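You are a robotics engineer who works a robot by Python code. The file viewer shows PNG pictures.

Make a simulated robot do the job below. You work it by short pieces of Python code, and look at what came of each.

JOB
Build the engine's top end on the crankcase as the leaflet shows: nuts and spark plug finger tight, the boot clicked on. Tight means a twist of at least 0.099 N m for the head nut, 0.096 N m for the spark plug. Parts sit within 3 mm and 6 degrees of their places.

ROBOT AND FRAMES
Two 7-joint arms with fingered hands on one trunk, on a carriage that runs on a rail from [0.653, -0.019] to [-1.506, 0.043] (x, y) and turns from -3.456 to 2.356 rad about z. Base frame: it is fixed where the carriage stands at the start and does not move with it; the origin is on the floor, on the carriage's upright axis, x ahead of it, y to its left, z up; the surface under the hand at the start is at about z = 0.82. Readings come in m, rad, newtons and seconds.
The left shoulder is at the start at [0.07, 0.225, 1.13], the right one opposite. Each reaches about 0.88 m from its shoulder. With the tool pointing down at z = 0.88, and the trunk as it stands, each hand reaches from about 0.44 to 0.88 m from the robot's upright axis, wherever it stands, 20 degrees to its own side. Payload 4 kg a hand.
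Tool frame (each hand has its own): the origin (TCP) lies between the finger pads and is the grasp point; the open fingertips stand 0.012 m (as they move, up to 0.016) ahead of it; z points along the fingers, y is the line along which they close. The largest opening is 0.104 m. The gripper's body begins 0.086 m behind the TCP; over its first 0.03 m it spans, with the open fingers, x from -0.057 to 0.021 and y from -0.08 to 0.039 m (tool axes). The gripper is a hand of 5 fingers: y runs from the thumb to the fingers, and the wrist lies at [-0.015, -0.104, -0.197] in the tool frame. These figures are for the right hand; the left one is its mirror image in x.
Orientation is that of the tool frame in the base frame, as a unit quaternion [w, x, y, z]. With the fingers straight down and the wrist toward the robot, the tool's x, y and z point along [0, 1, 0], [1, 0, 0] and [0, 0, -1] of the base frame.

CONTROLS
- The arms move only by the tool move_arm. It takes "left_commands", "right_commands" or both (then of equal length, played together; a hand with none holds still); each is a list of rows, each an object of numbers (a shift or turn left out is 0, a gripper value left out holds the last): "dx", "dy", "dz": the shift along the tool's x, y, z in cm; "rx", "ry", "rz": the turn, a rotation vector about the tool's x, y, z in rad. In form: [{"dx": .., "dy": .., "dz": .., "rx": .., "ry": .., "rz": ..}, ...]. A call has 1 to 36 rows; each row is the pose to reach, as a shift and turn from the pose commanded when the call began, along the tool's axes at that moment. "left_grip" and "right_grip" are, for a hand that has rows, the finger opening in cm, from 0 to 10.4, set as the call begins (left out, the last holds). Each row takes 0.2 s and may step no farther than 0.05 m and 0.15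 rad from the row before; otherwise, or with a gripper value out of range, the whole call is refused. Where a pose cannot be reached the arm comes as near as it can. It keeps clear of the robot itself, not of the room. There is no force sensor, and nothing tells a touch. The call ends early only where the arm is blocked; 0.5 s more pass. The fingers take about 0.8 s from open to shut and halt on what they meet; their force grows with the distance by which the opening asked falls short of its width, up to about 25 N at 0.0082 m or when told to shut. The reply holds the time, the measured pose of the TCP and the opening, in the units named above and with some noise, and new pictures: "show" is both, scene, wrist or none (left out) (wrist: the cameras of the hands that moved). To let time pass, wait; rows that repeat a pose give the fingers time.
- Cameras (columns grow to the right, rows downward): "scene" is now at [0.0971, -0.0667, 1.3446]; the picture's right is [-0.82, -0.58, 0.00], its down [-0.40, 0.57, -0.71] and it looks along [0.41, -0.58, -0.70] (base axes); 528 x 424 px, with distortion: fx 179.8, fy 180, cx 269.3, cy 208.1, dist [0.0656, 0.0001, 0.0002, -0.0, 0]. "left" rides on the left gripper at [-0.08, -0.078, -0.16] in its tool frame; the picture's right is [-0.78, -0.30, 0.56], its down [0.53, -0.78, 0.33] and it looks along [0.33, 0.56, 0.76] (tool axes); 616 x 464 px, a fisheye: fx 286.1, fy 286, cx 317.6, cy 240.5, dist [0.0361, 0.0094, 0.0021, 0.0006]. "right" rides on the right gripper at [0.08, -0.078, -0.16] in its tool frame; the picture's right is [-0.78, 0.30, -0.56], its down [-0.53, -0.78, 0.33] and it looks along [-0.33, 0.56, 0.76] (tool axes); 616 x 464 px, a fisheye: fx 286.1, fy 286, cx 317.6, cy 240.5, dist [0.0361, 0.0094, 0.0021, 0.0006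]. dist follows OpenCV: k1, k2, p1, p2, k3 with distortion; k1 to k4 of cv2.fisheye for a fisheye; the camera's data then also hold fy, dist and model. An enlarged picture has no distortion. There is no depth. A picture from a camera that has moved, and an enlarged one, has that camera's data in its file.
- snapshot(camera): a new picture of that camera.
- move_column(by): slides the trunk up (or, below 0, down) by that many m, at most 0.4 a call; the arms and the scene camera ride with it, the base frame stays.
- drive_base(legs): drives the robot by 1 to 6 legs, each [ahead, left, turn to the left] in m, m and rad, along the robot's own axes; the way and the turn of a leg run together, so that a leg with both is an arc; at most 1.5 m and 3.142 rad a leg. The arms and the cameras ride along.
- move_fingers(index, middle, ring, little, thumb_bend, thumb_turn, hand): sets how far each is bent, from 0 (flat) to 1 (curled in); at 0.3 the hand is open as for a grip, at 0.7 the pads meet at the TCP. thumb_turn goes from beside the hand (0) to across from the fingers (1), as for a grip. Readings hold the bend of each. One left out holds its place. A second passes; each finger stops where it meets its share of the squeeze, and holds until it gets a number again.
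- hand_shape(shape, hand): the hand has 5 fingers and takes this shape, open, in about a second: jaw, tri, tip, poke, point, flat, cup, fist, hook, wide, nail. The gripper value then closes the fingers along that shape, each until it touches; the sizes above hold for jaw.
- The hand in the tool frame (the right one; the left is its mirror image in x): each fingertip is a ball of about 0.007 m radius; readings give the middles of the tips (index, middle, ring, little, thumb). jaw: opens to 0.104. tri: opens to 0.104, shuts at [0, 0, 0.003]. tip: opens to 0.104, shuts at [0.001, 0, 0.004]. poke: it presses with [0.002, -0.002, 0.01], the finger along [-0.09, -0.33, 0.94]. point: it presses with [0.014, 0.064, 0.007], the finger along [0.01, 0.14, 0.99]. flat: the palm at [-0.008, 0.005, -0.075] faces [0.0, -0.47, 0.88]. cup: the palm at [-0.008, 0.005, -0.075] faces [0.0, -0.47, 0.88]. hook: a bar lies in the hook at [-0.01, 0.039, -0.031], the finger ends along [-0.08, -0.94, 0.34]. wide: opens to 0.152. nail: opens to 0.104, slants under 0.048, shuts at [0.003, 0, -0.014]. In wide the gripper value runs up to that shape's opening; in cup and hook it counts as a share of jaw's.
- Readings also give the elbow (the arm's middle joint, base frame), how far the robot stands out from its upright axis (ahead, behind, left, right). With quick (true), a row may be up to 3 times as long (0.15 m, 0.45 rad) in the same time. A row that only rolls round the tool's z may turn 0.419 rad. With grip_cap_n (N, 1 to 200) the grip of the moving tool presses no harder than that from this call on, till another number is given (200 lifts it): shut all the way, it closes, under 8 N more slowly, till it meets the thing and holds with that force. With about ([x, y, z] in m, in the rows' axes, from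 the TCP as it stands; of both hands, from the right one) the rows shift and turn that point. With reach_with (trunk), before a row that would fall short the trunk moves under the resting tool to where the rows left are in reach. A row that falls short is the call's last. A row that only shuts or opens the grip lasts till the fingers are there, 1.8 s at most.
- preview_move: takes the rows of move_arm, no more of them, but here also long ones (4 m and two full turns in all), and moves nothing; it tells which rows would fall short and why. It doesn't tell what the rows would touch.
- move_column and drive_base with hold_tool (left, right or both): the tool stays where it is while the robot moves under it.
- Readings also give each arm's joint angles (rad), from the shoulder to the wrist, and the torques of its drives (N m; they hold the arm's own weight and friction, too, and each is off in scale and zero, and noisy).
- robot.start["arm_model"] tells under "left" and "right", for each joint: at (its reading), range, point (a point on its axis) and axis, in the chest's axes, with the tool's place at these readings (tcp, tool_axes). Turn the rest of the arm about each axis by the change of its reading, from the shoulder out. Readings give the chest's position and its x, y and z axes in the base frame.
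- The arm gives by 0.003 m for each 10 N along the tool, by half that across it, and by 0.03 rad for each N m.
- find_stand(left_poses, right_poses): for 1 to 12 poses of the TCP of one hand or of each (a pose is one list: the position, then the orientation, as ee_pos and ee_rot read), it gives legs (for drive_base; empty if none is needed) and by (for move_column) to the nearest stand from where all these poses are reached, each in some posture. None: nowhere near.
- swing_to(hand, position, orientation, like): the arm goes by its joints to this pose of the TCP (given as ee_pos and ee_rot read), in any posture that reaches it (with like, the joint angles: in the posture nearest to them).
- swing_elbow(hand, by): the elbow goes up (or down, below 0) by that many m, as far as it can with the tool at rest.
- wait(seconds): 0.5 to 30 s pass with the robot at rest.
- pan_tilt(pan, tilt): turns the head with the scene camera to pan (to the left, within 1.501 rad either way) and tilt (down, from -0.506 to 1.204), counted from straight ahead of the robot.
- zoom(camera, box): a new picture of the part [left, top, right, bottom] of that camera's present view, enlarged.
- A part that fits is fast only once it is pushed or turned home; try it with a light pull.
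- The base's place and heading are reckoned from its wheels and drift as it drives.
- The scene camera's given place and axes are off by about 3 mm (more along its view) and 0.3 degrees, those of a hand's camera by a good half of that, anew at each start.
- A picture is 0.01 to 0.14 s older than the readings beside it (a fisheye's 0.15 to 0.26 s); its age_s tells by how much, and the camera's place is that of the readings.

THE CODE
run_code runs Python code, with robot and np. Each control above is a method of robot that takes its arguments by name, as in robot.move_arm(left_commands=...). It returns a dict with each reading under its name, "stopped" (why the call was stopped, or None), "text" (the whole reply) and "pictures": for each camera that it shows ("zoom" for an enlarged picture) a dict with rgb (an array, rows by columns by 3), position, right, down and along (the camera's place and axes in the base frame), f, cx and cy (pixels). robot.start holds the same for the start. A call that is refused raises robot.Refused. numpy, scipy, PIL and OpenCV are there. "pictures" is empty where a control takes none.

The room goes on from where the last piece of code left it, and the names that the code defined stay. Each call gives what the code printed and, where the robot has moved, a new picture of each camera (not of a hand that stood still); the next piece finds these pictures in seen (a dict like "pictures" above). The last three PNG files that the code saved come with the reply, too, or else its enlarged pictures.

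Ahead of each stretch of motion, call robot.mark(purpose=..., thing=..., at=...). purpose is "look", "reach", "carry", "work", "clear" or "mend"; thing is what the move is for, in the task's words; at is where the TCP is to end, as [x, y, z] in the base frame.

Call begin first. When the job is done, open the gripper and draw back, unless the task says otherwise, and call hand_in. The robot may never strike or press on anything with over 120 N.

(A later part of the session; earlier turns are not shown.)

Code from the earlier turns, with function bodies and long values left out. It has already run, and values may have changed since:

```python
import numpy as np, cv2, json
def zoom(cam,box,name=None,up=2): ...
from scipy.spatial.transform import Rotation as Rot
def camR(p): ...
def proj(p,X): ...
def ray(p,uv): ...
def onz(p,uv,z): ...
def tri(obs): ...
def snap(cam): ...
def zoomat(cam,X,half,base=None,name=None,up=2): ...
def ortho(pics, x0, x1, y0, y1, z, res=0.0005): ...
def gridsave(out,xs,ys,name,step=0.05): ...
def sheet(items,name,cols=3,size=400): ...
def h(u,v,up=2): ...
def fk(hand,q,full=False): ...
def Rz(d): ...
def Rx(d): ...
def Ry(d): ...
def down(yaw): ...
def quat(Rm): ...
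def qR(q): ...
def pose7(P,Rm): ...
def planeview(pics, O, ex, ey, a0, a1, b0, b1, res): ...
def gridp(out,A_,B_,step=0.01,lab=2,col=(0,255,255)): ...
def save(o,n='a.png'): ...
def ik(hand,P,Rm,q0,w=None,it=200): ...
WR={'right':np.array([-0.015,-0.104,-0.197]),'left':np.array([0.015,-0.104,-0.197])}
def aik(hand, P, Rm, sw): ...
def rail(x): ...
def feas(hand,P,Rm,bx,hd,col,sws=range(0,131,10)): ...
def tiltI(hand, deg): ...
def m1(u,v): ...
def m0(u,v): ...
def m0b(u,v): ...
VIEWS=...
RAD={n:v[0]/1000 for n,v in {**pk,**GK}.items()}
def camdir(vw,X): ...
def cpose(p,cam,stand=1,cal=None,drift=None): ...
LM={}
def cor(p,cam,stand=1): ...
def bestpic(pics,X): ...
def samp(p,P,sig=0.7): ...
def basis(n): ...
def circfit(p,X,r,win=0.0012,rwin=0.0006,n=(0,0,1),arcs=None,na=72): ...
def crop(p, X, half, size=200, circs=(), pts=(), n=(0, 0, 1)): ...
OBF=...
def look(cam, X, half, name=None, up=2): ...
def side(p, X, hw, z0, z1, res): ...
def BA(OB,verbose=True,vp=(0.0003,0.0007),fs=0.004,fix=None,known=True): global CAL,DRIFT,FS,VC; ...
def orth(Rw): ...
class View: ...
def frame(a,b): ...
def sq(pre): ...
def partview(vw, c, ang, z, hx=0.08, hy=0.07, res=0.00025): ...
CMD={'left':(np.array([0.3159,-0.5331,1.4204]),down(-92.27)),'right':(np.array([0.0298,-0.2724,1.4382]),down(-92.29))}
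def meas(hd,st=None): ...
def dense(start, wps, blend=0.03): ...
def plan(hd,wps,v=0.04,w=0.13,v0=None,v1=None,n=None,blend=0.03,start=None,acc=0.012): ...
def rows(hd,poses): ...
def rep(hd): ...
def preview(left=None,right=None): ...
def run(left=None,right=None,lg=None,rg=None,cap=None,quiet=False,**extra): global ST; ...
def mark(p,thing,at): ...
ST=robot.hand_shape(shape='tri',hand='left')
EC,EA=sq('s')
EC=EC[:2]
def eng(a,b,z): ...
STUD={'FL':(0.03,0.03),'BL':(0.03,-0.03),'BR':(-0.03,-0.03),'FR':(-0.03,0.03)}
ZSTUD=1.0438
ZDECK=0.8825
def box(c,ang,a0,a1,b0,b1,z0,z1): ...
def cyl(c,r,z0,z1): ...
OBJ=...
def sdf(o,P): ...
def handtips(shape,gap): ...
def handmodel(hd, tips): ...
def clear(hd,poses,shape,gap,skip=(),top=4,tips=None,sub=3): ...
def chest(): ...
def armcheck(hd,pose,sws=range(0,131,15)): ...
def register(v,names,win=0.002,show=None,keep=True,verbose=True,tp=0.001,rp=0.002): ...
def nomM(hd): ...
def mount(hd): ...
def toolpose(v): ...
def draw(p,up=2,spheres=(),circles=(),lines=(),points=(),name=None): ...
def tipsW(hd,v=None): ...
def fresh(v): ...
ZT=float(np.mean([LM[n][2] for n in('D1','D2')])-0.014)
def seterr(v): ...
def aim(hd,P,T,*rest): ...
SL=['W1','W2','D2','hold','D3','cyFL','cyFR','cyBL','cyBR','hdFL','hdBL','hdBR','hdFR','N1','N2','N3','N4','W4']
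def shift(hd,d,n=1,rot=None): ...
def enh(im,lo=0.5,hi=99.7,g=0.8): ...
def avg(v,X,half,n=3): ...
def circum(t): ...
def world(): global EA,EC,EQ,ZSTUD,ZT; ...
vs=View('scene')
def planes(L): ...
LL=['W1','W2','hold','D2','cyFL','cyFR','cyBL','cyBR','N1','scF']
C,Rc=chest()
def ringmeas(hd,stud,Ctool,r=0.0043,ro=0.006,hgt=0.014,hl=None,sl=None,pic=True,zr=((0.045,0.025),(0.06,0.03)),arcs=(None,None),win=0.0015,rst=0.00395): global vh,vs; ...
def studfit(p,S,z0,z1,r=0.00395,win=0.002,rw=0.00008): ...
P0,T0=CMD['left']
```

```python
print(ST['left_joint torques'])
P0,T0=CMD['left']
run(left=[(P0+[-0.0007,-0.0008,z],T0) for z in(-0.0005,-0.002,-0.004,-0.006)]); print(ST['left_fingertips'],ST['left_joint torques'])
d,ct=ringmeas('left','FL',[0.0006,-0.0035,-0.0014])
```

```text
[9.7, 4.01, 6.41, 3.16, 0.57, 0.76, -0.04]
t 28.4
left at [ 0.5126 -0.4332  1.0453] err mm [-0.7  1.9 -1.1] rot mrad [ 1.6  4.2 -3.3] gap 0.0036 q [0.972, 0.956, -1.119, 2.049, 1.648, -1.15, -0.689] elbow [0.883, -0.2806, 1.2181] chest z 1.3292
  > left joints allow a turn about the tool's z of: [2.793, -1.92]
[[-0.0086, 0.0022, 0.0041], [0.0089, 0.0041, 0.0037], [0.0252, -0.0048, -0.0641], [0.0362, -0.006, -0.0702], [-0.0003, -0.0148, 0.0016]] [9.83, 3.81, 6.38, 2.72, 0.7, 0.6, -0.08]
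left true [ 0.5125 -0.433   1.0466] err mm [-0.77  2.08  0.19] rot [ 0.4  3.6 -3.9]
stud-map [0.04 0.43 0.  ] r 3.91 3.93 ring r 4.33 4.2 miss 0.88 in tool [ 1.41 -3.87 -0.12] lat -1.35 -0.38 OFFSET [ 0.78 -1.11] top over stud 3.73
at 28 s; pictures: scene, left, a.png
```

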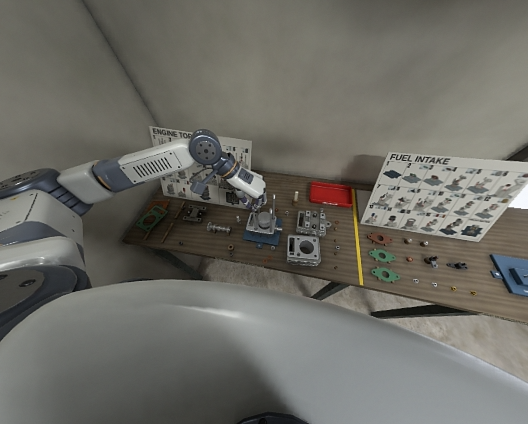

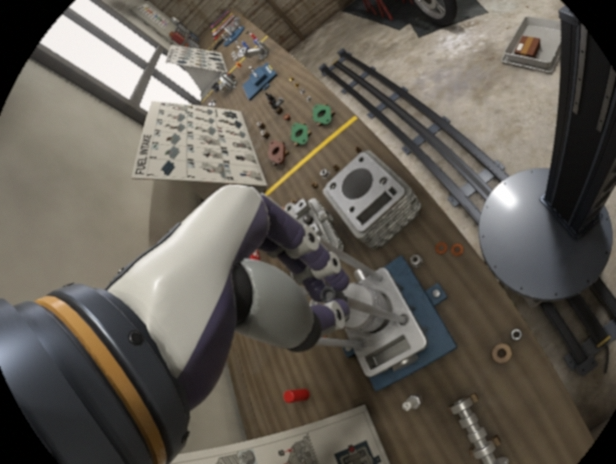

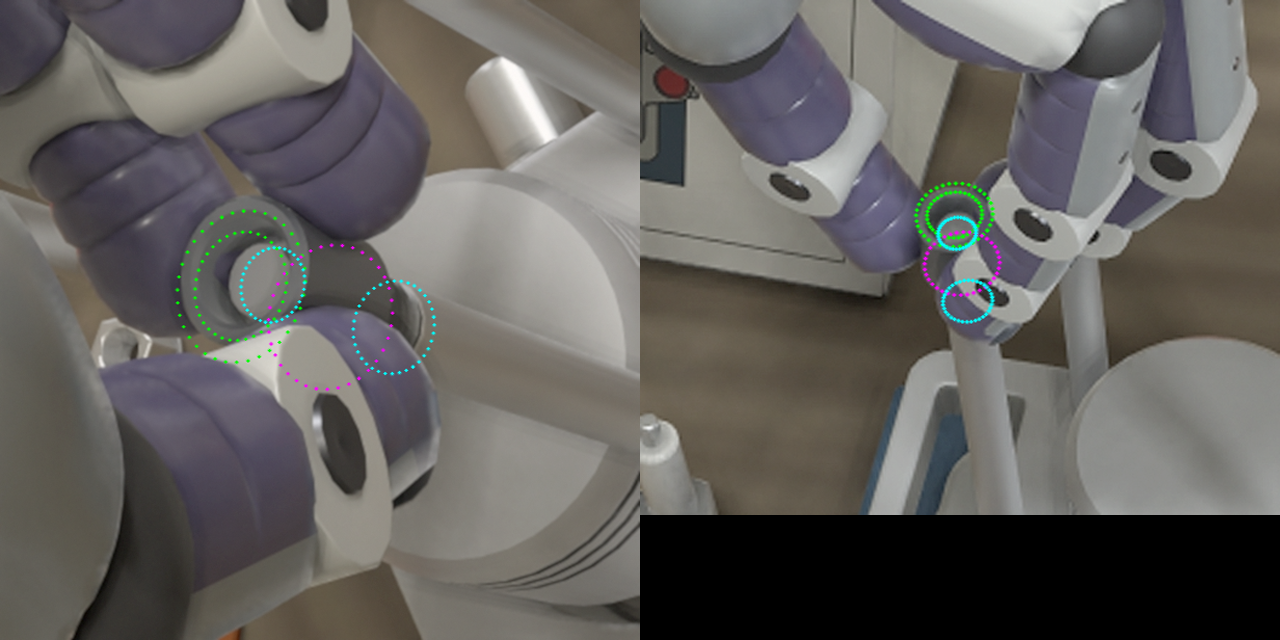

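```python
P0,T0=CMD['left']
run(left=plan('left',[(P0+[0,0,-0.04],T0)],v=0.012,v0=0.005),quiet=True); print(ST['left_fingertips'],ST['left_joint torques'])
vh=View('left'); a=vh.look(toolpose(vh)[0],0.04)['rgb']
mark('clear','dowel',P0+[0,0,0.03])
run(left=[CMD['left']],lg=2.6)
vh=View('left'); vs=View('scene'); b=vh.look(eng(*STUD['FL'],ZDECK),0.03)['rgb']; c=vs.look(eng(*STUD['FL'],ZDECK),0.03)['rgb']; sheet([a,b,c],'a.png',3,540)
```

```text
[[-0.0086, 0.0022, 0.0041], [0.0079, 0.0049, 0.0036], [0.0257, -0.0067, -0.0618], [0.0365, -0.0073, -0.0678], [-0.0003, -0.0148, 0.0016]] [9.65, 5.83, 5.84, 3.46, 0.7, 0.2, 0.01]
t 31.4
left at [ 0.5137 -0.433   1.0068] err mm [0.4 2.1 0.4] rot mrad [ 4.4  4.1 -3.3] gap 0.0249 q [0.901, 0.944, -1.148, 2.009, 1.595, -1.094, -0.744] elbow [0.8793, -0.2735, 1.2038] chest z 1.3292
  > left joints allow a turn about the tool's z of: [2.793, -2.094]
at 31 s; pictures: scene, left, a.png
```

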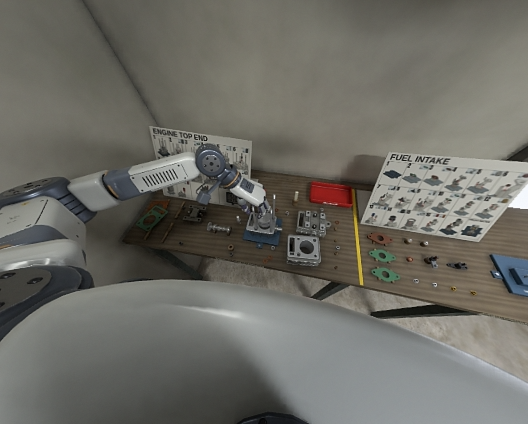

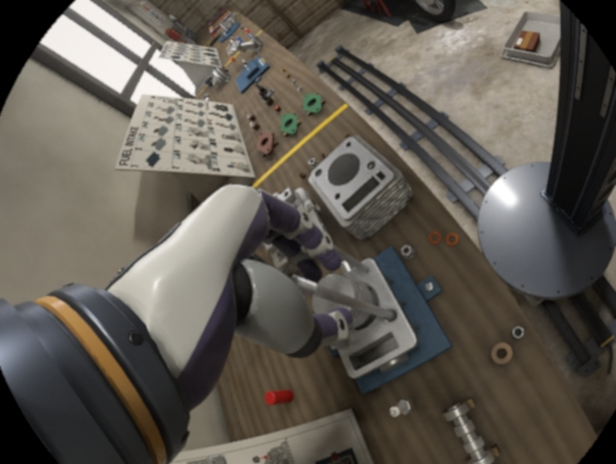

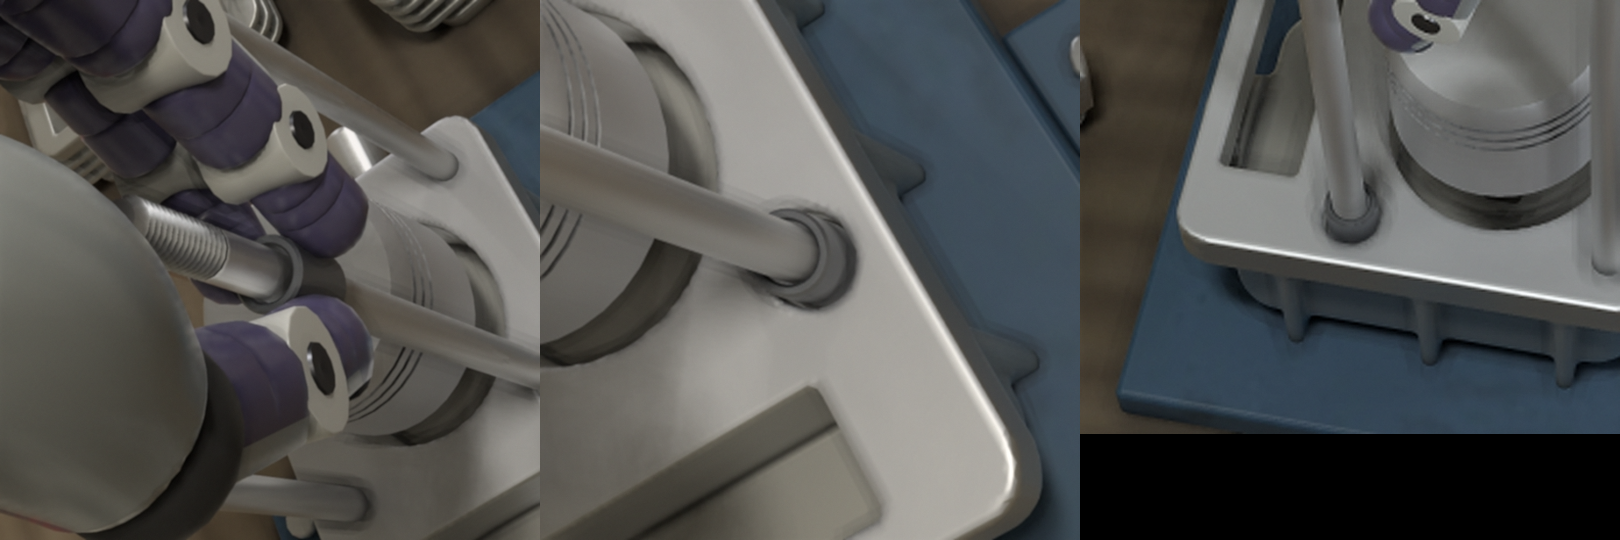

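```python
register(vh,LL); register(vs,SL,keep=False,verbose=False)
X=eng(*STUD['FL'],ZDECK); ts=[]
for v in(vh,vs):
    p=v.look(X,0.02); o,A_,B_,ex=side(p,X,0.012,-0.018,0.022,0.00005)
    cc=[(eng(*STUD['FL'],0.882),0.0066,None,(255,0,0)),(eng(*STUD['FL'],0.889),0.006)]
    ts.append(draw(p,1,circles=cc))
p=vh.look(eng(0.03,0,0.882),0.06); ts.append(partview([p],EC,EA,0.882,res=0.00026))
sheet(ts,'a.png',3,600)
for yaw in(-165,-185,-200): print(yaw,clear('left',[(np.r_[LM['D2'][:2],ZT+0.016],down(yaw))],'tri',0.028,skip=('D2',)))
```

```text
left reg [-0.69 -1.03 -0.98 -0.17  1.05  0.81] {'W1': 0.14, 'W2': 0.16, 'hold': 0.26, 'D2': 0.13, 'cyFL': 0.06, 'cyFR': 0.1, 'cyBL': 0.05, 'cyBR': 0.01, 'N1': 0.06, 'scF': 0.11}
-165 [(3.6, 'table', 'f1'), (10.6, 'holder', 'f1'), (45.4, 'case', 'f3'), (47.3, 'cam', 'f3')]
-185 [(3.6, 'table', 'f1'), (10.4, 'holder', 'thumb'), (44.1, 'case', 'f3'), (50.2, 'cam', 'f3')]
-200 [(3.6, 'table', 'f1'), (5.1, 'holder', 'thumb'), (49.4, 'case', 'f3'), (54.4, 'cam', 'f3')]
at 31 s; pictures: a.png
```

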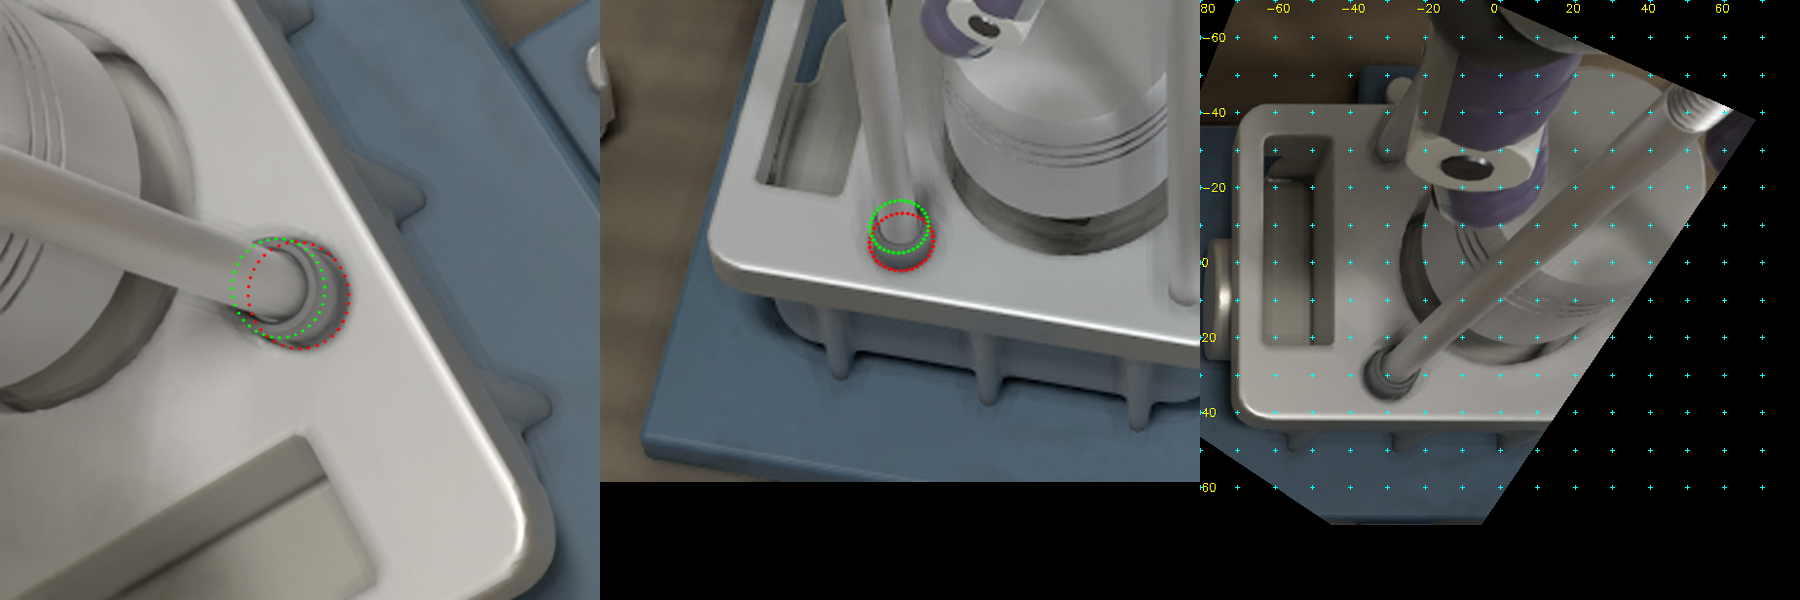

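```python
ZDECK=0.8818
T=down(-180); P0,T0=CMD['left']
G=np.r_[LM['D2'][:2],ZT+0.0145]-T@np.array([0.0,-0.001,0])
pl=plan('left',[(np.r_[P0[:2],1.085],T0,0.02),([0.585,-0.36,1.075],T,0.05),(G+[0,0,0.09],T,0.04),(G+[0,-0.0012,0.022],T)],v=0.04)
print(len(pl),clear('left',pl,'tri',0.022))
mark('reach','dowel',G)
run(left=pl,lg=2.1); print(ST['left_fingertips'])
vh=View('left'); register(vh,['W1','W2','hold','D2','N1','cyFL','cyFR'],show='b.png'); P,T=seterr(vh); print('dowel top in tool',T.T@(LM['D2']-P)*1000)
```

```text
13 [(4.8, 'studFL', 'thumb'), (12.7, 'studFR', 'f1'), (14.4, 'D2', 'thumb'), (16.1, 'holder', 'thumb')]
t 34.4
left at [ 0.5977 -0.3352  0.8557] err mm [-1.1  1.1  1.6] rot mrad [ 1.4  1.4 -0. ] gap 0.0209 q [0.527, 1.189, -1.309, 2.012, 1.489, -0.641, -0.997] elbow [0.9279, -0.1789, 1.2041] chest z 1.3296
  > left joints allow a turn about the tool's z of: [3.665, -3.316]
[[-0.0073, 0.0172, 0.0041], [0.0081, 0.0171, 0.0044], [0.0233, -0.0084, -0.0539], [0.0358, -0.0076, -0.0621], [-0.0002, -0.0179, 0.0028]]
left reg [-1.58 -1.33  0.96  0.9  -5.99 -5.62] {'W1': 0.55, 'W2': 0.12, 'hold': 0.34, 'D2': 0.11, 'N1': 0.43, 'cyFL': 0.19, 'cyFR': 1.26}
left true [ 0.5968 -0.3347  0.8559] err mm [-1.95  1.65  1.83] rot [ 1.2 -6.7 -3.4]
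dowel top in tool [ 0.4708 -2.7928 24.1699]
at 34 s; pictures: scene, left, b.png
```

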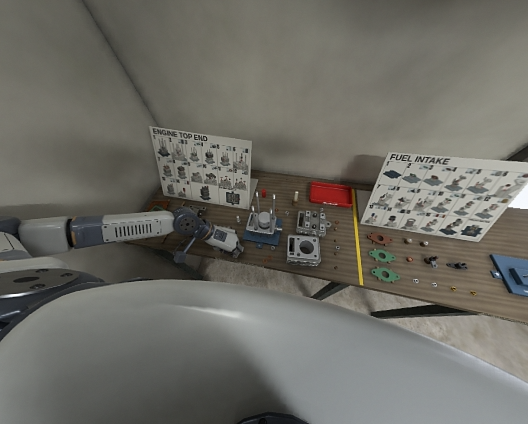

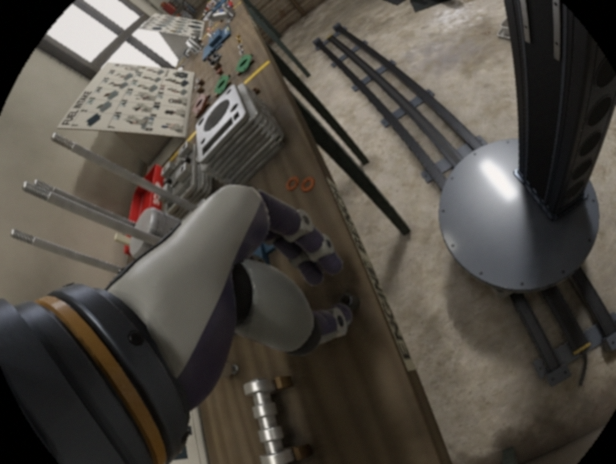

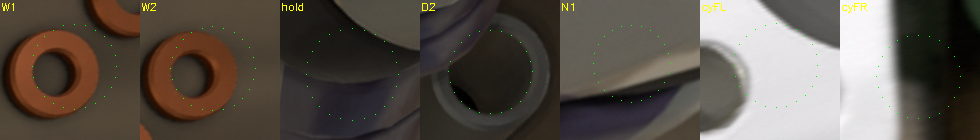

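```python
OBF[:]=[o for o in OBF if o[0]!=vh.name]
STATIC=['W1','W2','W3','W4','scF','cyFL','cyBL','cyBR','cyFR','hdFL','hdBL','hdBR','hdFR','hdP','rkFR','rkBR','rkFL','rkBL','hold','D2','D3','D4','N1','N2','N3','N4','sFL','sBL','sBR','sFR']
def blockers():
    Cs=[];Rs=[]
    for hd in('left','right'):
        P,T=meas(hd); tips=np.array(ST[hd+'_fingertips'])*([-1,1,1] if hd=='left' else [1,1,1]); C,Rr,nm=handmodel(hd,tips)
        W=P+T@WR[hd]; E=np.array(ST[hd+'_elbow']); c,Rc=chest(); Sh=c+Rc@np.array([.07,.225 if hd=='left' else -.225,0])
        arm=np.r_[np.linspace(W,E,12),np.linspace(E,Sh,12)]
        Cs.append(np.r_[P+C@T.T,arm]); Rs.append(np.r_[Rr,np.full(24,.058)])
    return np.concatenate(Cs),np.concatenate(Rs)
def visible(v,X,r=0.006,B=None):
    if not v.sees(X,14): return False
    C,Rr=B or blockers(); d=X-v.o; D=np.linalg.norm(d); d/=D
    t=(C-v.o)@d; ok=(np.linalg.norm(C-v.o,axis=1)>0.062)&(t>0)&(t<D); dist=np.linalg.norm(C-v.o-t[:,None]*d,axis=1)
    if np.any(ok&(dist<Rr+0.002+r*t/D)): return False
    a,b=basis((0,0,1))
    for off in(0*a,a*r*.8,-a*r*.8,b*r*.8,-b*r*.8):
        Y=X+off+[0,0,0.0015]; u=v.o-Y; u/=np.linalg.norm(u); pts=Y+np.arange(0.006,0.35,0.002)[:,None]*u
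        for k,o in OBJ.items():
            if k in('table','base','headtop','head','headport','rocker'): continue
            if sdf(o,pts).min()<-0.0003: return False
    return True
def autoreg(v,keep=True,show=None,verbose=True,extra=(),maxd=0.9,mine=0.35,**kw):
    B=blockers(); names=[n for n in list(STATIC)+list(extra) if (v.o-LM[n])[2]/np.linalg.norm(v.o-LM[n])>mine and np.linalg.norm(v.o-LM[n])<maxd and visible(v,LM[n],RAD[n],B)]
    if v.cam=='scene': names=[n for n in names if n[0]!='s' or n=='scF']
    return register(v,names,keep=keep,show=show,verbose=verbose,tp=0.001,rp=0.001,**kw)
vh=View('left'); register(vh,['W1','W2','D2','cyFL','cyFR','cyBL'],show='b.png',rp=0.001); P,T=seterr(vh); print('dowel top in tool',T.T@(LM['D2']-P)*1000)
B=blockers(); print([n for n in STATIC if visible(vh,LM[n],RAD[n],B)])
```

```text
left reg [-1.25 -1.37 -0.74 -1.05 -1.32 -5.81] {'W1': 0.66, 'W2': 0.6, 'D2': 0.18, 'cyFL': 0.37, 'cyFR': 0.51, 'cyBL': 0.34}
left true [ 0.5964 -0.335   0.8548] err mm [-2.39  1.31  0.64] rot [-0.7 -2.  -3.6]
dowel top in tool [ 0.0853 -3.345  22.9679]
['W1', 'W2', 'W4', 'cyFL', 'cyBL', 'cyBR', 'cyFR', 'hdFL', 'hdBR', 'hdFR', 'hdP', 'sFL', 'sBR', 'sFR']
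at 34 s; pictures: b.png
```

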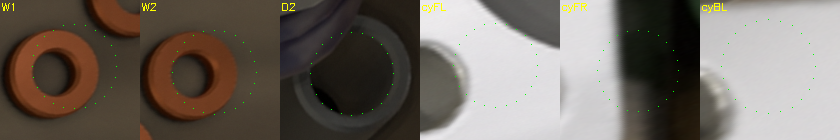

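```python
OBF[:]=[o for o in OBF if o[0]!=vh.name]
for dz in(0.003,0.005):
    vh=View('left'); print(vh.base['age_s'],vh.base['position']); vh.o=vh.o+[0,0,dz]
    register(vh,['W1','W2','D2','cyFL','cyFR','cyBL'],show='b.png',tp=0.004,rp=0.002,keep=False,win=0.003); P,T=seterr(vh); print('dowel top in tool',T.T@(LM['D2']-P)*1000)
vs=View('scene'); autoreg(vs,keep=False)
tp=tipsW('left'); sp=[(tp[0],0.007),(tp[1],0.007),(tp[4],0.008)]
draw(vs.look(P,0.035),2,sp,[(LM['D2'],0.006)],name='a.png');
```

```text
0.226 [ 0.6756 -0.2538  1.0156]
left reg [ 0.49  0.53  4.03  0.35 -0.03 -1.57] {'W1': 0.05, 'W2': 0.05, 'D2': 0.05, 'cyFL': 0.05, 'cyFR': 0.09, 'cyBL': 0.12}
left true [ 0.5983 -0.3332  0.8595] err mm [-0.52  3.11  5.4 ] rot [ 0.7 -0.7  0.7]
dowel top in tool [ 1.9327 -1.5014 27.7212]
0.226 [ 0.6756 -0.2538  1.0156]
left reg [ 0.49  0.51  4.11  0.65 -0.17 -1.51] {'W1': 0.06, 'W2': 0.06, 'D2': 0.05, 'cyFL': 0.09, 'cyFR': 0.11, 'cyBL': 0.11}
left true [ 0.5983 -0.3332  0.8596] err mm [-0.5   3.13  5.45] rot [ 1.  -0.9  0.7]
dowel top in tool [ 1.9564 -1.4737 27.771 ]
scene reg [ 0.03  0.19  0.13  0.08 -0.1   0.04] {'W1': 0.02, 'W2': 0.02, 'W3': 0.19, 'W4': 0.09, 'scF': 0.03, 'cyFL': 0.02, 'cyBL': 0.07, 'cyBR': 0.01, 'cyFR': 0.05, 'hdFL': 0.03, 'hdBL': 0.03, 'hdBR': 0.05, 'hdFR': 0.05, 'hdP': 0.04, 'D2': 0.09, 'D3': 0.04, 'N1': 0.06, 'N2': 0.01, 'N3': 0.07, 'N4': 0.05}
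at 34 s; pictures: b.png, a.png
```

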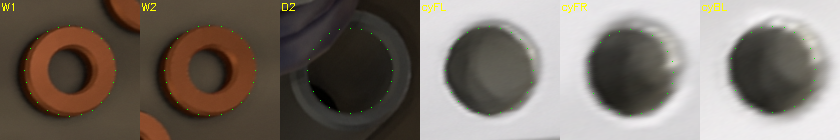

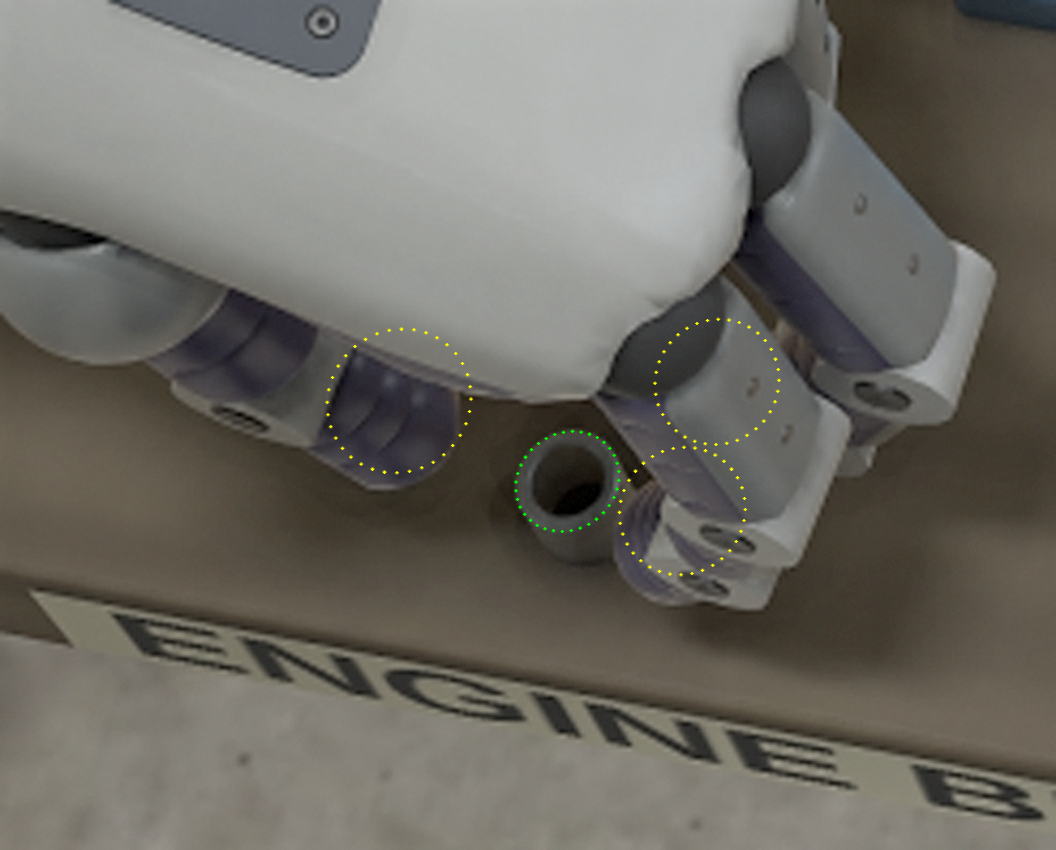

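```python
def plan(hd,wps,v=0.04,w=0.13,v0=None,v1=0.0005,n=None,blend=0.03,start=None,acc=0.012,k=1.3):
    D,lerp=dense(start or CMD[hd],wps,blend)
    dp=np.array([np.linalg.norm(a[0]-b[0]) for a,b in zip(D,D[1:])]); da=np.array([Rot.from_matrix(a[1].T@b[1]).magnitude() for a,b in zip(D,D[1:])])
    ds=np.maximum(np.maximum(dp,da*v/w),1e-9); s=np.r_[0,np.cumsum(ds)]
    v0=v0 or min(v,0.008); ss=np.linspace(0,s[-1],4001); sm=(ss[1:]+ss[:-1])/2; rem=s[-1]-sm
    vel=np.minimum(np.minimum(v,v1+k*rem),np.minimum(np.sqrt(v0**2+2*acc*sm),np.sqrt(v1**2+2*acc*rem)))
    t=np.r_[0,np.cumsum(np.diff(ss)/vel)]; N=max(1,int(np.ceil(t[-1]-1e-6))); N=max(N,n or 0); out=[]
    for j in range(1,N+1):
        x=np.interp(np.interp(t[-1]*j/N,t,ss),s,np.arange(len(s))); i=min(int(x),len(D)-2); out.append(lerp(D[i],D[i+1],x-i))
    return out
print(LM['D2'],ZT)
T=down(-180); G=np.r_[LM['D2'][:2],ZT+0.015]-T@np.array([0.0,-0.001,0])
pl=plan('left',[(G-[-0.0003,0.002,0.0008],T)],v=0.01); print([round(p[0][2],4) for p in pl])
run(left=pl)
vh=View('left'); register(vh,['W1','W2','D2','cyFL','cyFR','cyBL'],show='b.png',rp=0.001); P,T=seterr(vh); print('dowel top in tool',T.T@(LM['D2']-P)*1000)
```

```text
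[ 0.5998 -0.3351  0.8318] 0.8176163857263168
[np.float64(0.8447), np.float64(0.836), np.float64(0.8328), np.float64(0.8318)]
t 35.5
left at [ 0.5975 -0.3342  0.8318] err mm [-1.6  2.9 -0. ] rot mrad [ 0.  0. -0.] gap 0.0209 q [0.501, 1.148, -1.319, 1.946, 1.494, -0.614, -1.045] elbow [0.9209, -0.1825, 1.1911] chest z 1.3296
  > left joints allow a turn about the tool's z of: [3.665, -3.316]
left reg [ 0.79  0.26  1.1  -0.47 -0.22 -1.77] {'W1': 0.25, 'W2': 0.16, 'D2': 0.04, 'cyFL': 0.02, 'cyFR': 0.22, 'cyBL': 0.14}
left true [ 0.5982 -0.3342  0.8331] err mm [-0.92  2.95  1.26] rot [-0.5  0.5 -0.7]
dowel top in tool [ 0.9502 -1.6174  1.2753]
at 36 s; pictures: scene, left, b.png
```

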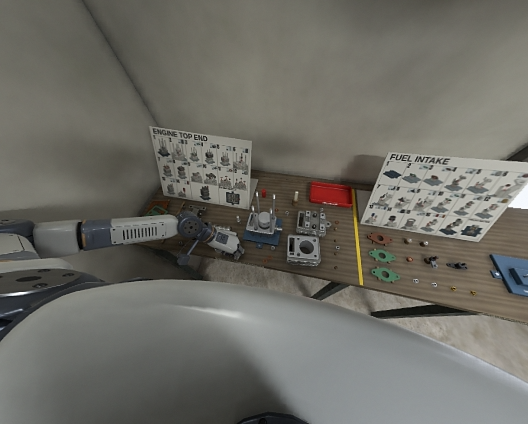

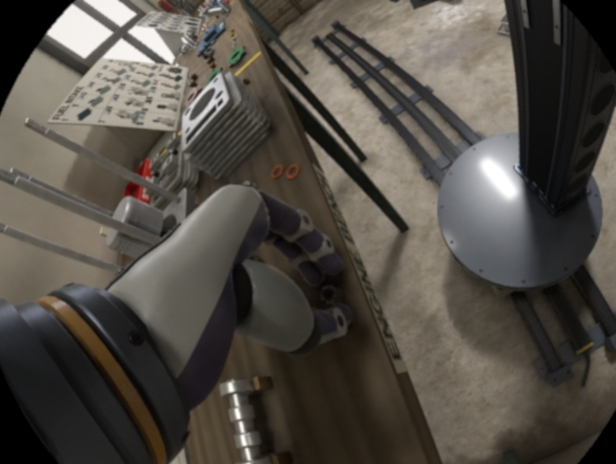

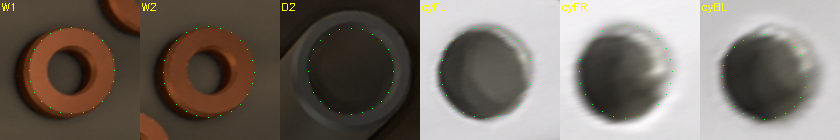

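```python
run(left=shift('left',[0.0003,-0.0006,-0.0004],3),lg=0,cap=5); ft=np.array(ST['left_fingertips']); print(ft,circum(ft[[0,1,4]]))
vh=View('left'); P,T=toolpose(vh); p=vh.look(P+T@[0,-0.002,0.005],0.016); save(enh(p['rgb']),'a.png')
```

```text
t 37.1
left at [ 0.5978 -0.3372  0.8331] err mm [-1.6  0.5  1.7] rot mrad [ 0.  0. -0.] gap 0.0035 q [0.503, 1.147, -1.318, 1.941, 1.499, -0.616, -1.051] elbow [0.9166, -0.1832, 1.1942] chest z 1.3296
  > left joints allow a turn about the tool's z of: [3.665, -3.316]
[[-0.0079  0.0063  0.0026]
 [ 0.0085  0.0094  0.0036]
 [ 0.024  -0.0065 -0.0615]
 [ 0.0368 -0.0077 -0.065 ]
 [-0.0007 -0.0113  0.0033]] (array([ 0.0018, -0.    ]), np.float64(0.011560072634479845))
at 37 s; pictures: scene, left, a.png
```

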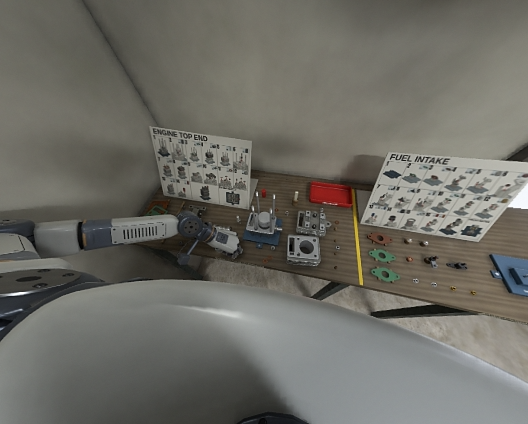

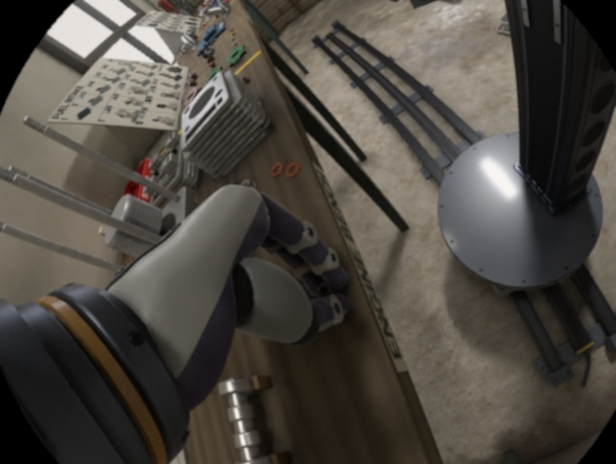

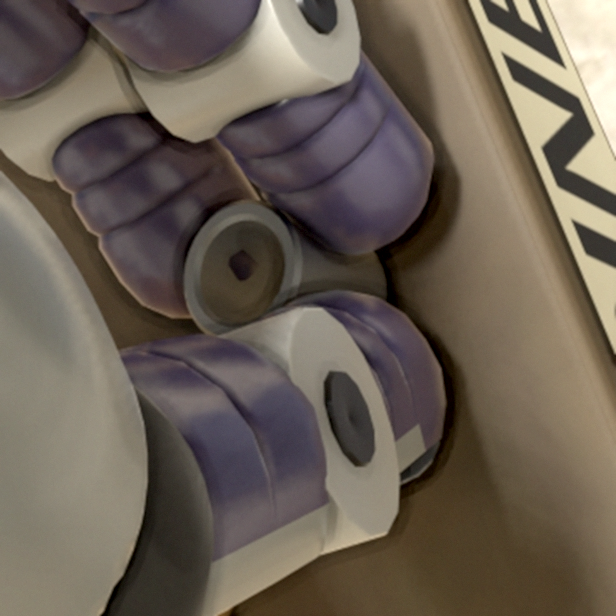

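```python
STATIC.remove('D2'); del OBJ['D2']
def ringmeas(hd,stud,Ctool,r=0.0043,ro=0.006,hgt=0.014,pic=True,zr=((0.045,0.025),(0.06,0.03)),arcs=(None,None),win=0.0015,rst=0.00395,cam2='scene'):
    global vh,vs
    vh=View(hd); vs=View(cam2); autoreg(vh,verbose=False,show='c.png',win=0.003); autoreg(vs,keep=False,verbose=False)
    P,T=seterr(vh); S=eng(*STUD[stud],ZSTUD); C0=P+T@np.array(Ctool)
    p1=vh.look(S,0.035); p2=vs.look(S-[0,0,0.01],0.045)
    f1=studfit(p1,S,ZSTUD-zr[0][0],ZSTUD-zr[0][1],r=rst,win=0.0012); f2=studfit(p2,S,ZSTUD-zr[1][0],ZSTUD-zr[1][1],r=rst,win=0.0012)
    Sx=S+np.r_[planes([(f1[0],f1[2]),(f2[0],f2[2])]),0]
    c1,r1,q1=circfit(p1,C0,r,win=win,rwin=0.0002,arcs=arcs[0]); c2,r2,q2=circfit(p2,c1,r,win=win,rwin=0.0002,arcs=arcs[1])
    Ct,rs=tri([(p1,proj(p1,c1)),(p2,proj(p2,c2))]); ct=T.T@(Ct-P)
    l1=(c1-Sx)@f1[2]; l2=(c2-Sx)@f2[2]; dxy=planes([(l1,f1[2]),(l2,f2[2])])
    print('stud-map',np.round((Sx-S)*1000,2),'r',round(f1[1]*1e3,2),round(f2[1]*1e3,2),'ring r',round(r1*1e3,2),round(r2*1e3,2),'miss',rs[0],'in tool',np.round(ct*1000,2),'lat',round(l1*1e3,2),round(l2*1e3,2),'OFFSET',np.round(dxy*1000,2),'top over stud',round((Ct-Sx)[2]*1000,2))
    if pic:
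        ims=[]
        for v,c,hf in((vh,c1,0.018),(vs,c2,0.022)):
            cc=[(c,r),(c,ro),(c-[0,0,hgt],ro,None,(255,0,255)),(Sx,0.003,None,(0,255,255)),(Sx-[0,0,0.02],0.004,None,(0,255,255))]
            ims.append(draw(v.look(Ct-[0,0,0.012],hf),1,circles=cc))
        sheet(ims,'a.png',2,640)
    return np.r_[dxy,(Ct-Sx)[2]],ct
T=down(-185); P0,T0=CMD['left']; S=eng(*STUD['BR'],ZSTUD); hov=S+[0,0,0.0145+0.004]-T@np.array([0.0012,-0.0005,0])-[-0.001,0.0012,0]
pl=plan('left',[(P0+[0,0,0.06],T0,0.03),([0.57,-0.37,1.09],T,0.05),(np.r_[hov[:2],1.085],T,0.018),(hov,T)],v=0.04,v0=0.004)
print(len(pl),clear('left',pl,'tri',0.008))
mark('carry','dowel',S-[0,0,0.037])
run(left=pl); ft=np.array(ST['left_fingertips']); c,r=circum(ft[[0,1,4]]); print(c,r)
d,ct=ringmeas('left','BR',[c[0],c[1],0.0],win=0.002)
```

```text
16 [(6.7, 'holder', 'f1'), (9.2, 'studBR', 'f1'), (10.5, 'table', 'f1'), (33.3, 'studFL', 'f1')]
t 40.7
left at [ 0.4546 -0.4925  1.0604] err mm [-0.5  0.3 -1.1] rot mrad [0. 0. 1.] gap 0.0025 q [1.086, 0.714, -1.15, 1.822, 1.62, -1.211, -0.651] elbow [0.8224, -0.3389, 1.2128] chest z 1.3296
  > left joints allow a turn about the tool's z of: [2.618, -3.142]
[ 0.0016 -0.    ] 0.011138779422403537
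left true [ 0.4537 -0.4916  1.0609] err mm [-1.34  1.23 -0.58] rot [2.4 1.6 1.3]
stud-map [-0.26  0.3   0.  ] r 3.93 3.89 ring r 4.15 4.15 miss 0.08 in tool [ 1.95  0.41 -0.61] lat -0.07 1.12 OFFSET [-1.01 -0.94] top over stud 18.53
at 41 s; pictures: scene, left, c.png, a.png
```

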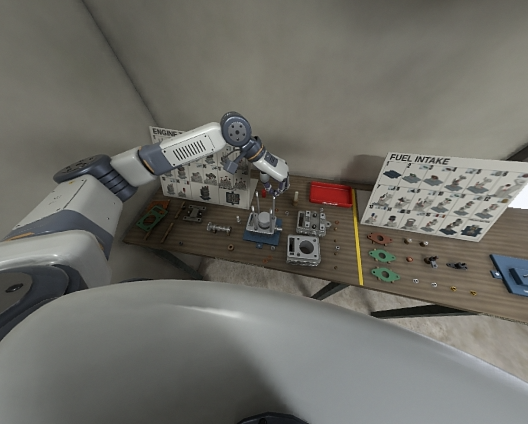

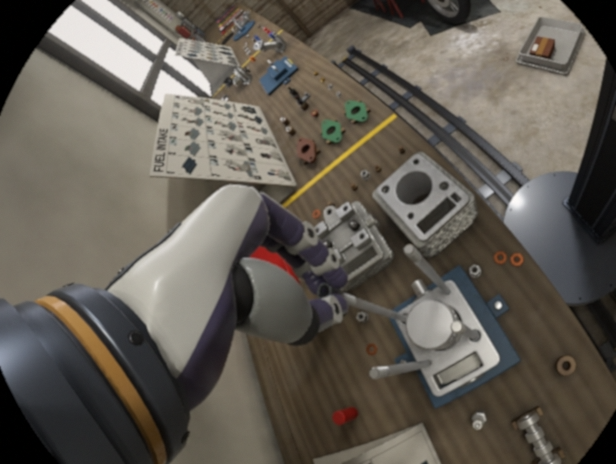

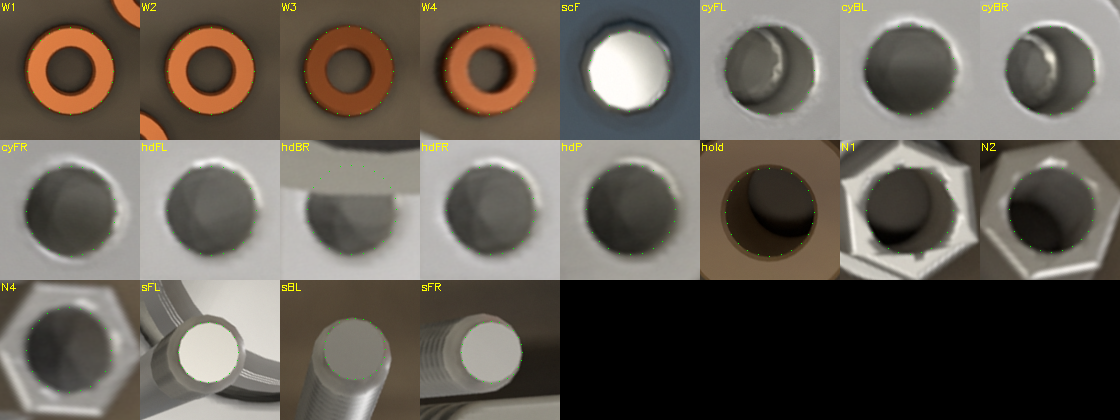

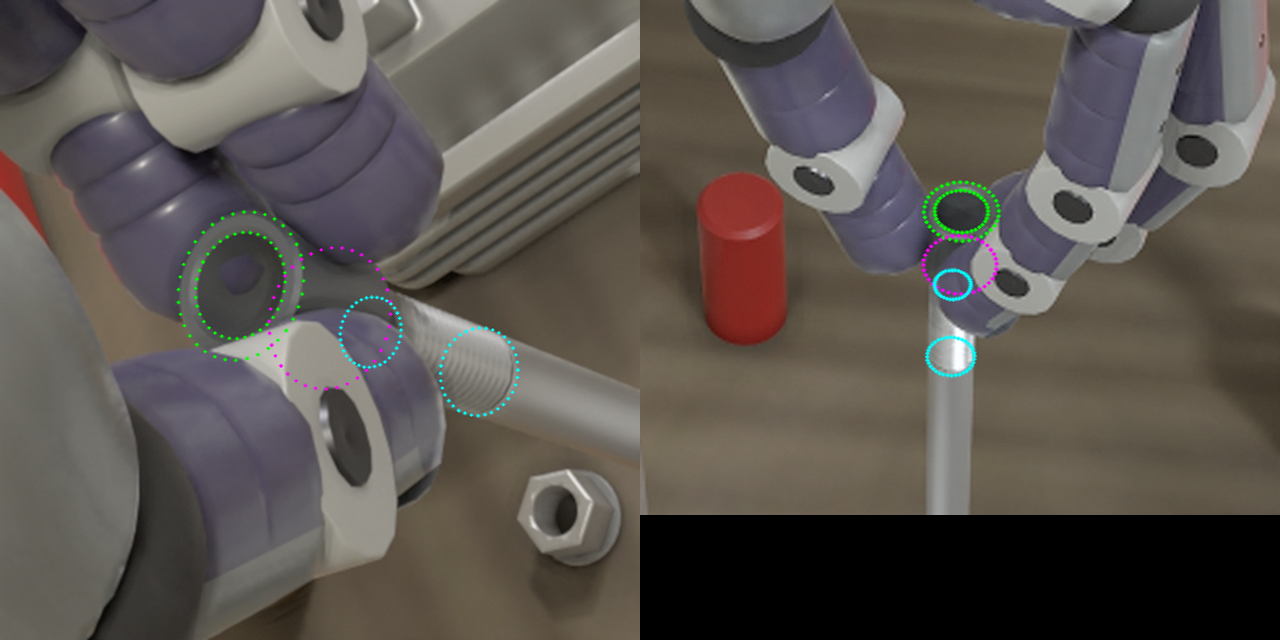

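```python
def ease(hd,dxy,dz,fr=(0.2,0.5,0.8,0.95,1.0)):
    P0,T0=CMD[hd]; return [(P0+np.r_[np.array(dxy[:2])*min(1,(i+1)/2),dz*f],T0) for i,f in enumerate(fr)]
run(left=ease('left',[0.001,0.0007],-0.0055))
d,ct=ringmeas('left','BR',ct)
```

```text
t 41.7
left at [ 0.4552 -0.4914  1.0567] err mm [-0.9  0.7  0.7] rot mrad [0. 0. 1.] gap 0.0025 q [1.077, 0.719, -1.152, 1.824, 1.616, -1.206, -0.656] elbow [0.8219, -0.3407, 1.2103] chest z 1.3296
  > left joints allow a turn about the tool's z of: [2.618, -3.142]
left true [ 0.4554 -0.4908  1.0566] err mm [-0.7   1.31  0.65] rot [1.1 1.2 1.6]
stud-map [-0.26  0.28  0.  ] r 3.93 3.89 ring r 4.21 4.16 miss 0.08 in tool [ 1.98  0.4  -0.8 ] lat -0.49 -0.53 OFFSET [ 0.56 -0.17] top over stud 14.44
at 42 s; pictures: scene, left, c.png, a.png
```

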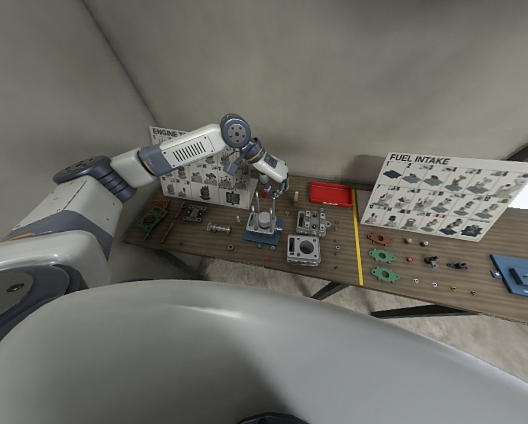

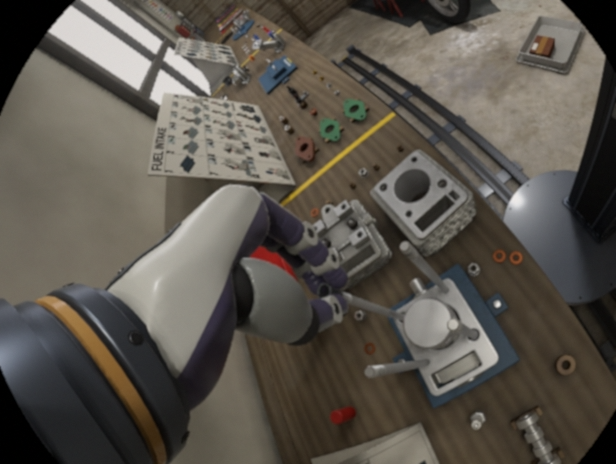

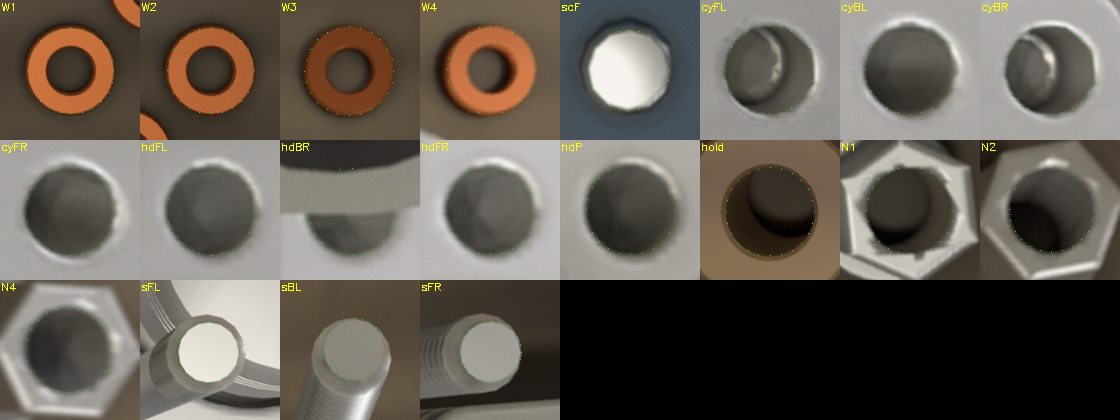

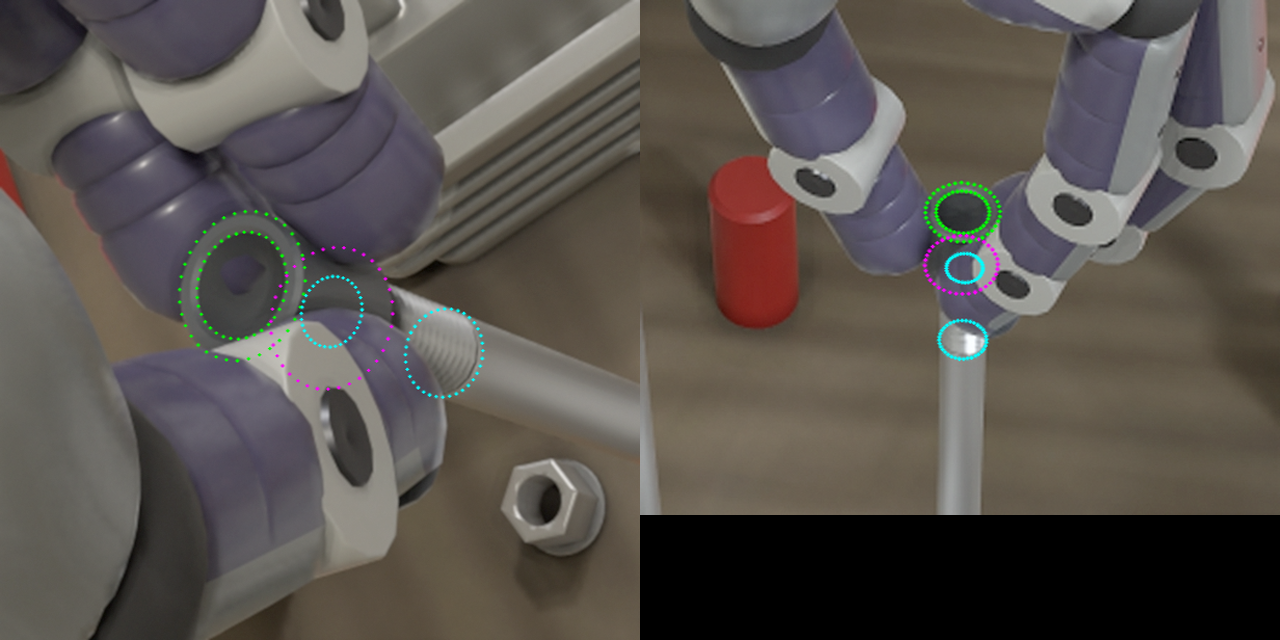

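```python
run(left=ease('left',[-0.0005,0.0001],-0.011,(0.1,0.25,0.45,0.7,0.9,1.0))); print(ST['left_fingertips'])
vh=View('left'); P,T=toolpose(vh); p=vh.look(P+T@[0,-0.002,0.005],0.016); save(enh(p['rgb']),'a.png')
```

```text
t 43.3
left at [ 0.4544 -0.4905  1.0461] err mm [-1.2  1.5  1.1] rot mrad [0. 0. 1.] gap 0.0035 q [1.058, 0.714, -1.159, 1.813, 1.602, -1.192, -0.67] elbow [0.822, -0.3379, 1.2054] chest z 1.3296
  > left joints allow a turn about the tool's z of: [2.618, -3.142]
[[-0.0082, 0.0052, 0.0035], [0.0091, 0.0088, 0.0042], [0.0255, -0.0049, -0.0645], [0.0377, -0.0066, -0.0691], [-0.0014, -0.0109, 0.0023]]
at 43 s; pictures: scene, left, a.png
```

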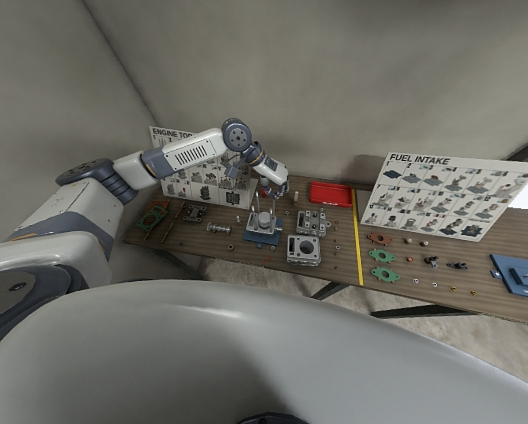

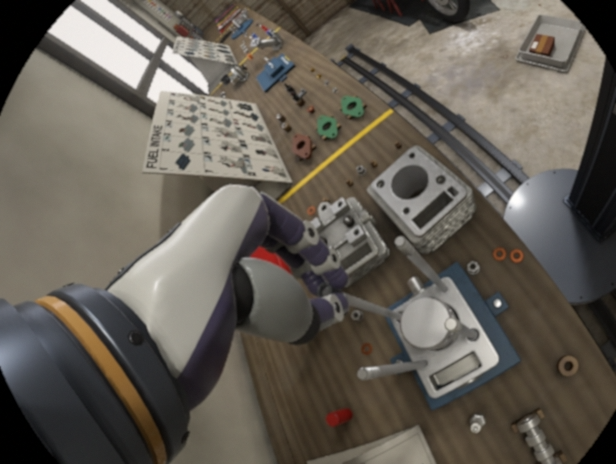

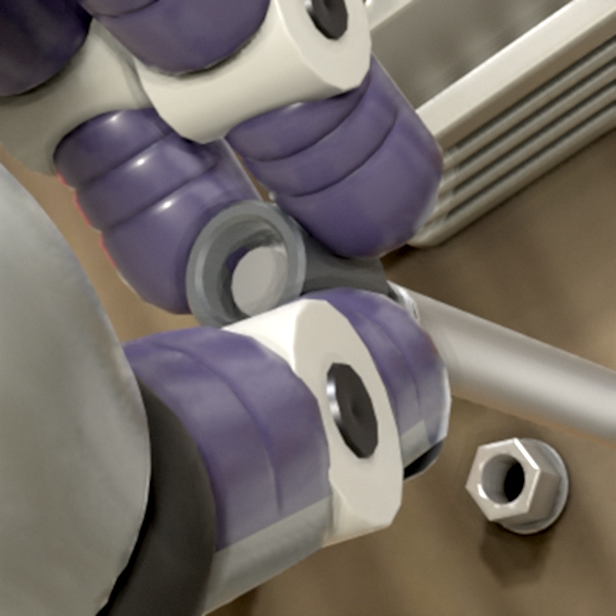

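```python
P0,T0=CMD['left']
run(left=plan('left',[(P0+[0,0,-0.039],T0)],v=0.012,v0=0.005,v1=0.003),quiet=True)
mark('clear','dowel',P0+[0,0,0.03])
run(left=[CMD['left']],lg=2.6)
vh=View('left'); vs=View('scene'); autoreg(vh,verbose=False); autoreg(vs,keep=False,verbose=False)
cc=[(eng(*STUD['BR'],0.882),0.0066,None,(255,0,0)),(eng(*STUD['BR'],0.889),0.006)]
sheet([draw(v.look(eng(*STUD['BR'],ZDECK),0.02),1,circles=cc) for v in(vh,vs)],'a.png',2,540)
p=vs.look([0.985,-0.46,0.825],0.085,'b.png')
```

```text
t 45.9
left at [ 0.4544 -0.4908  1.0069] err mm [-1.2  1.2  0.9] rot mrad [0. 0. 1.] gap 0.0249 q [0.993, 0.705, -1.182, 1.778, 1.56, -1.14, -0.721] elbow [0.8218, -0.3297, 1.1869] chest z 1.3296
  > left joints allow a turn about the tool's z of: [2.618, -2.094]
at 46 s; pictures: scene, left, a.png, b.png
```

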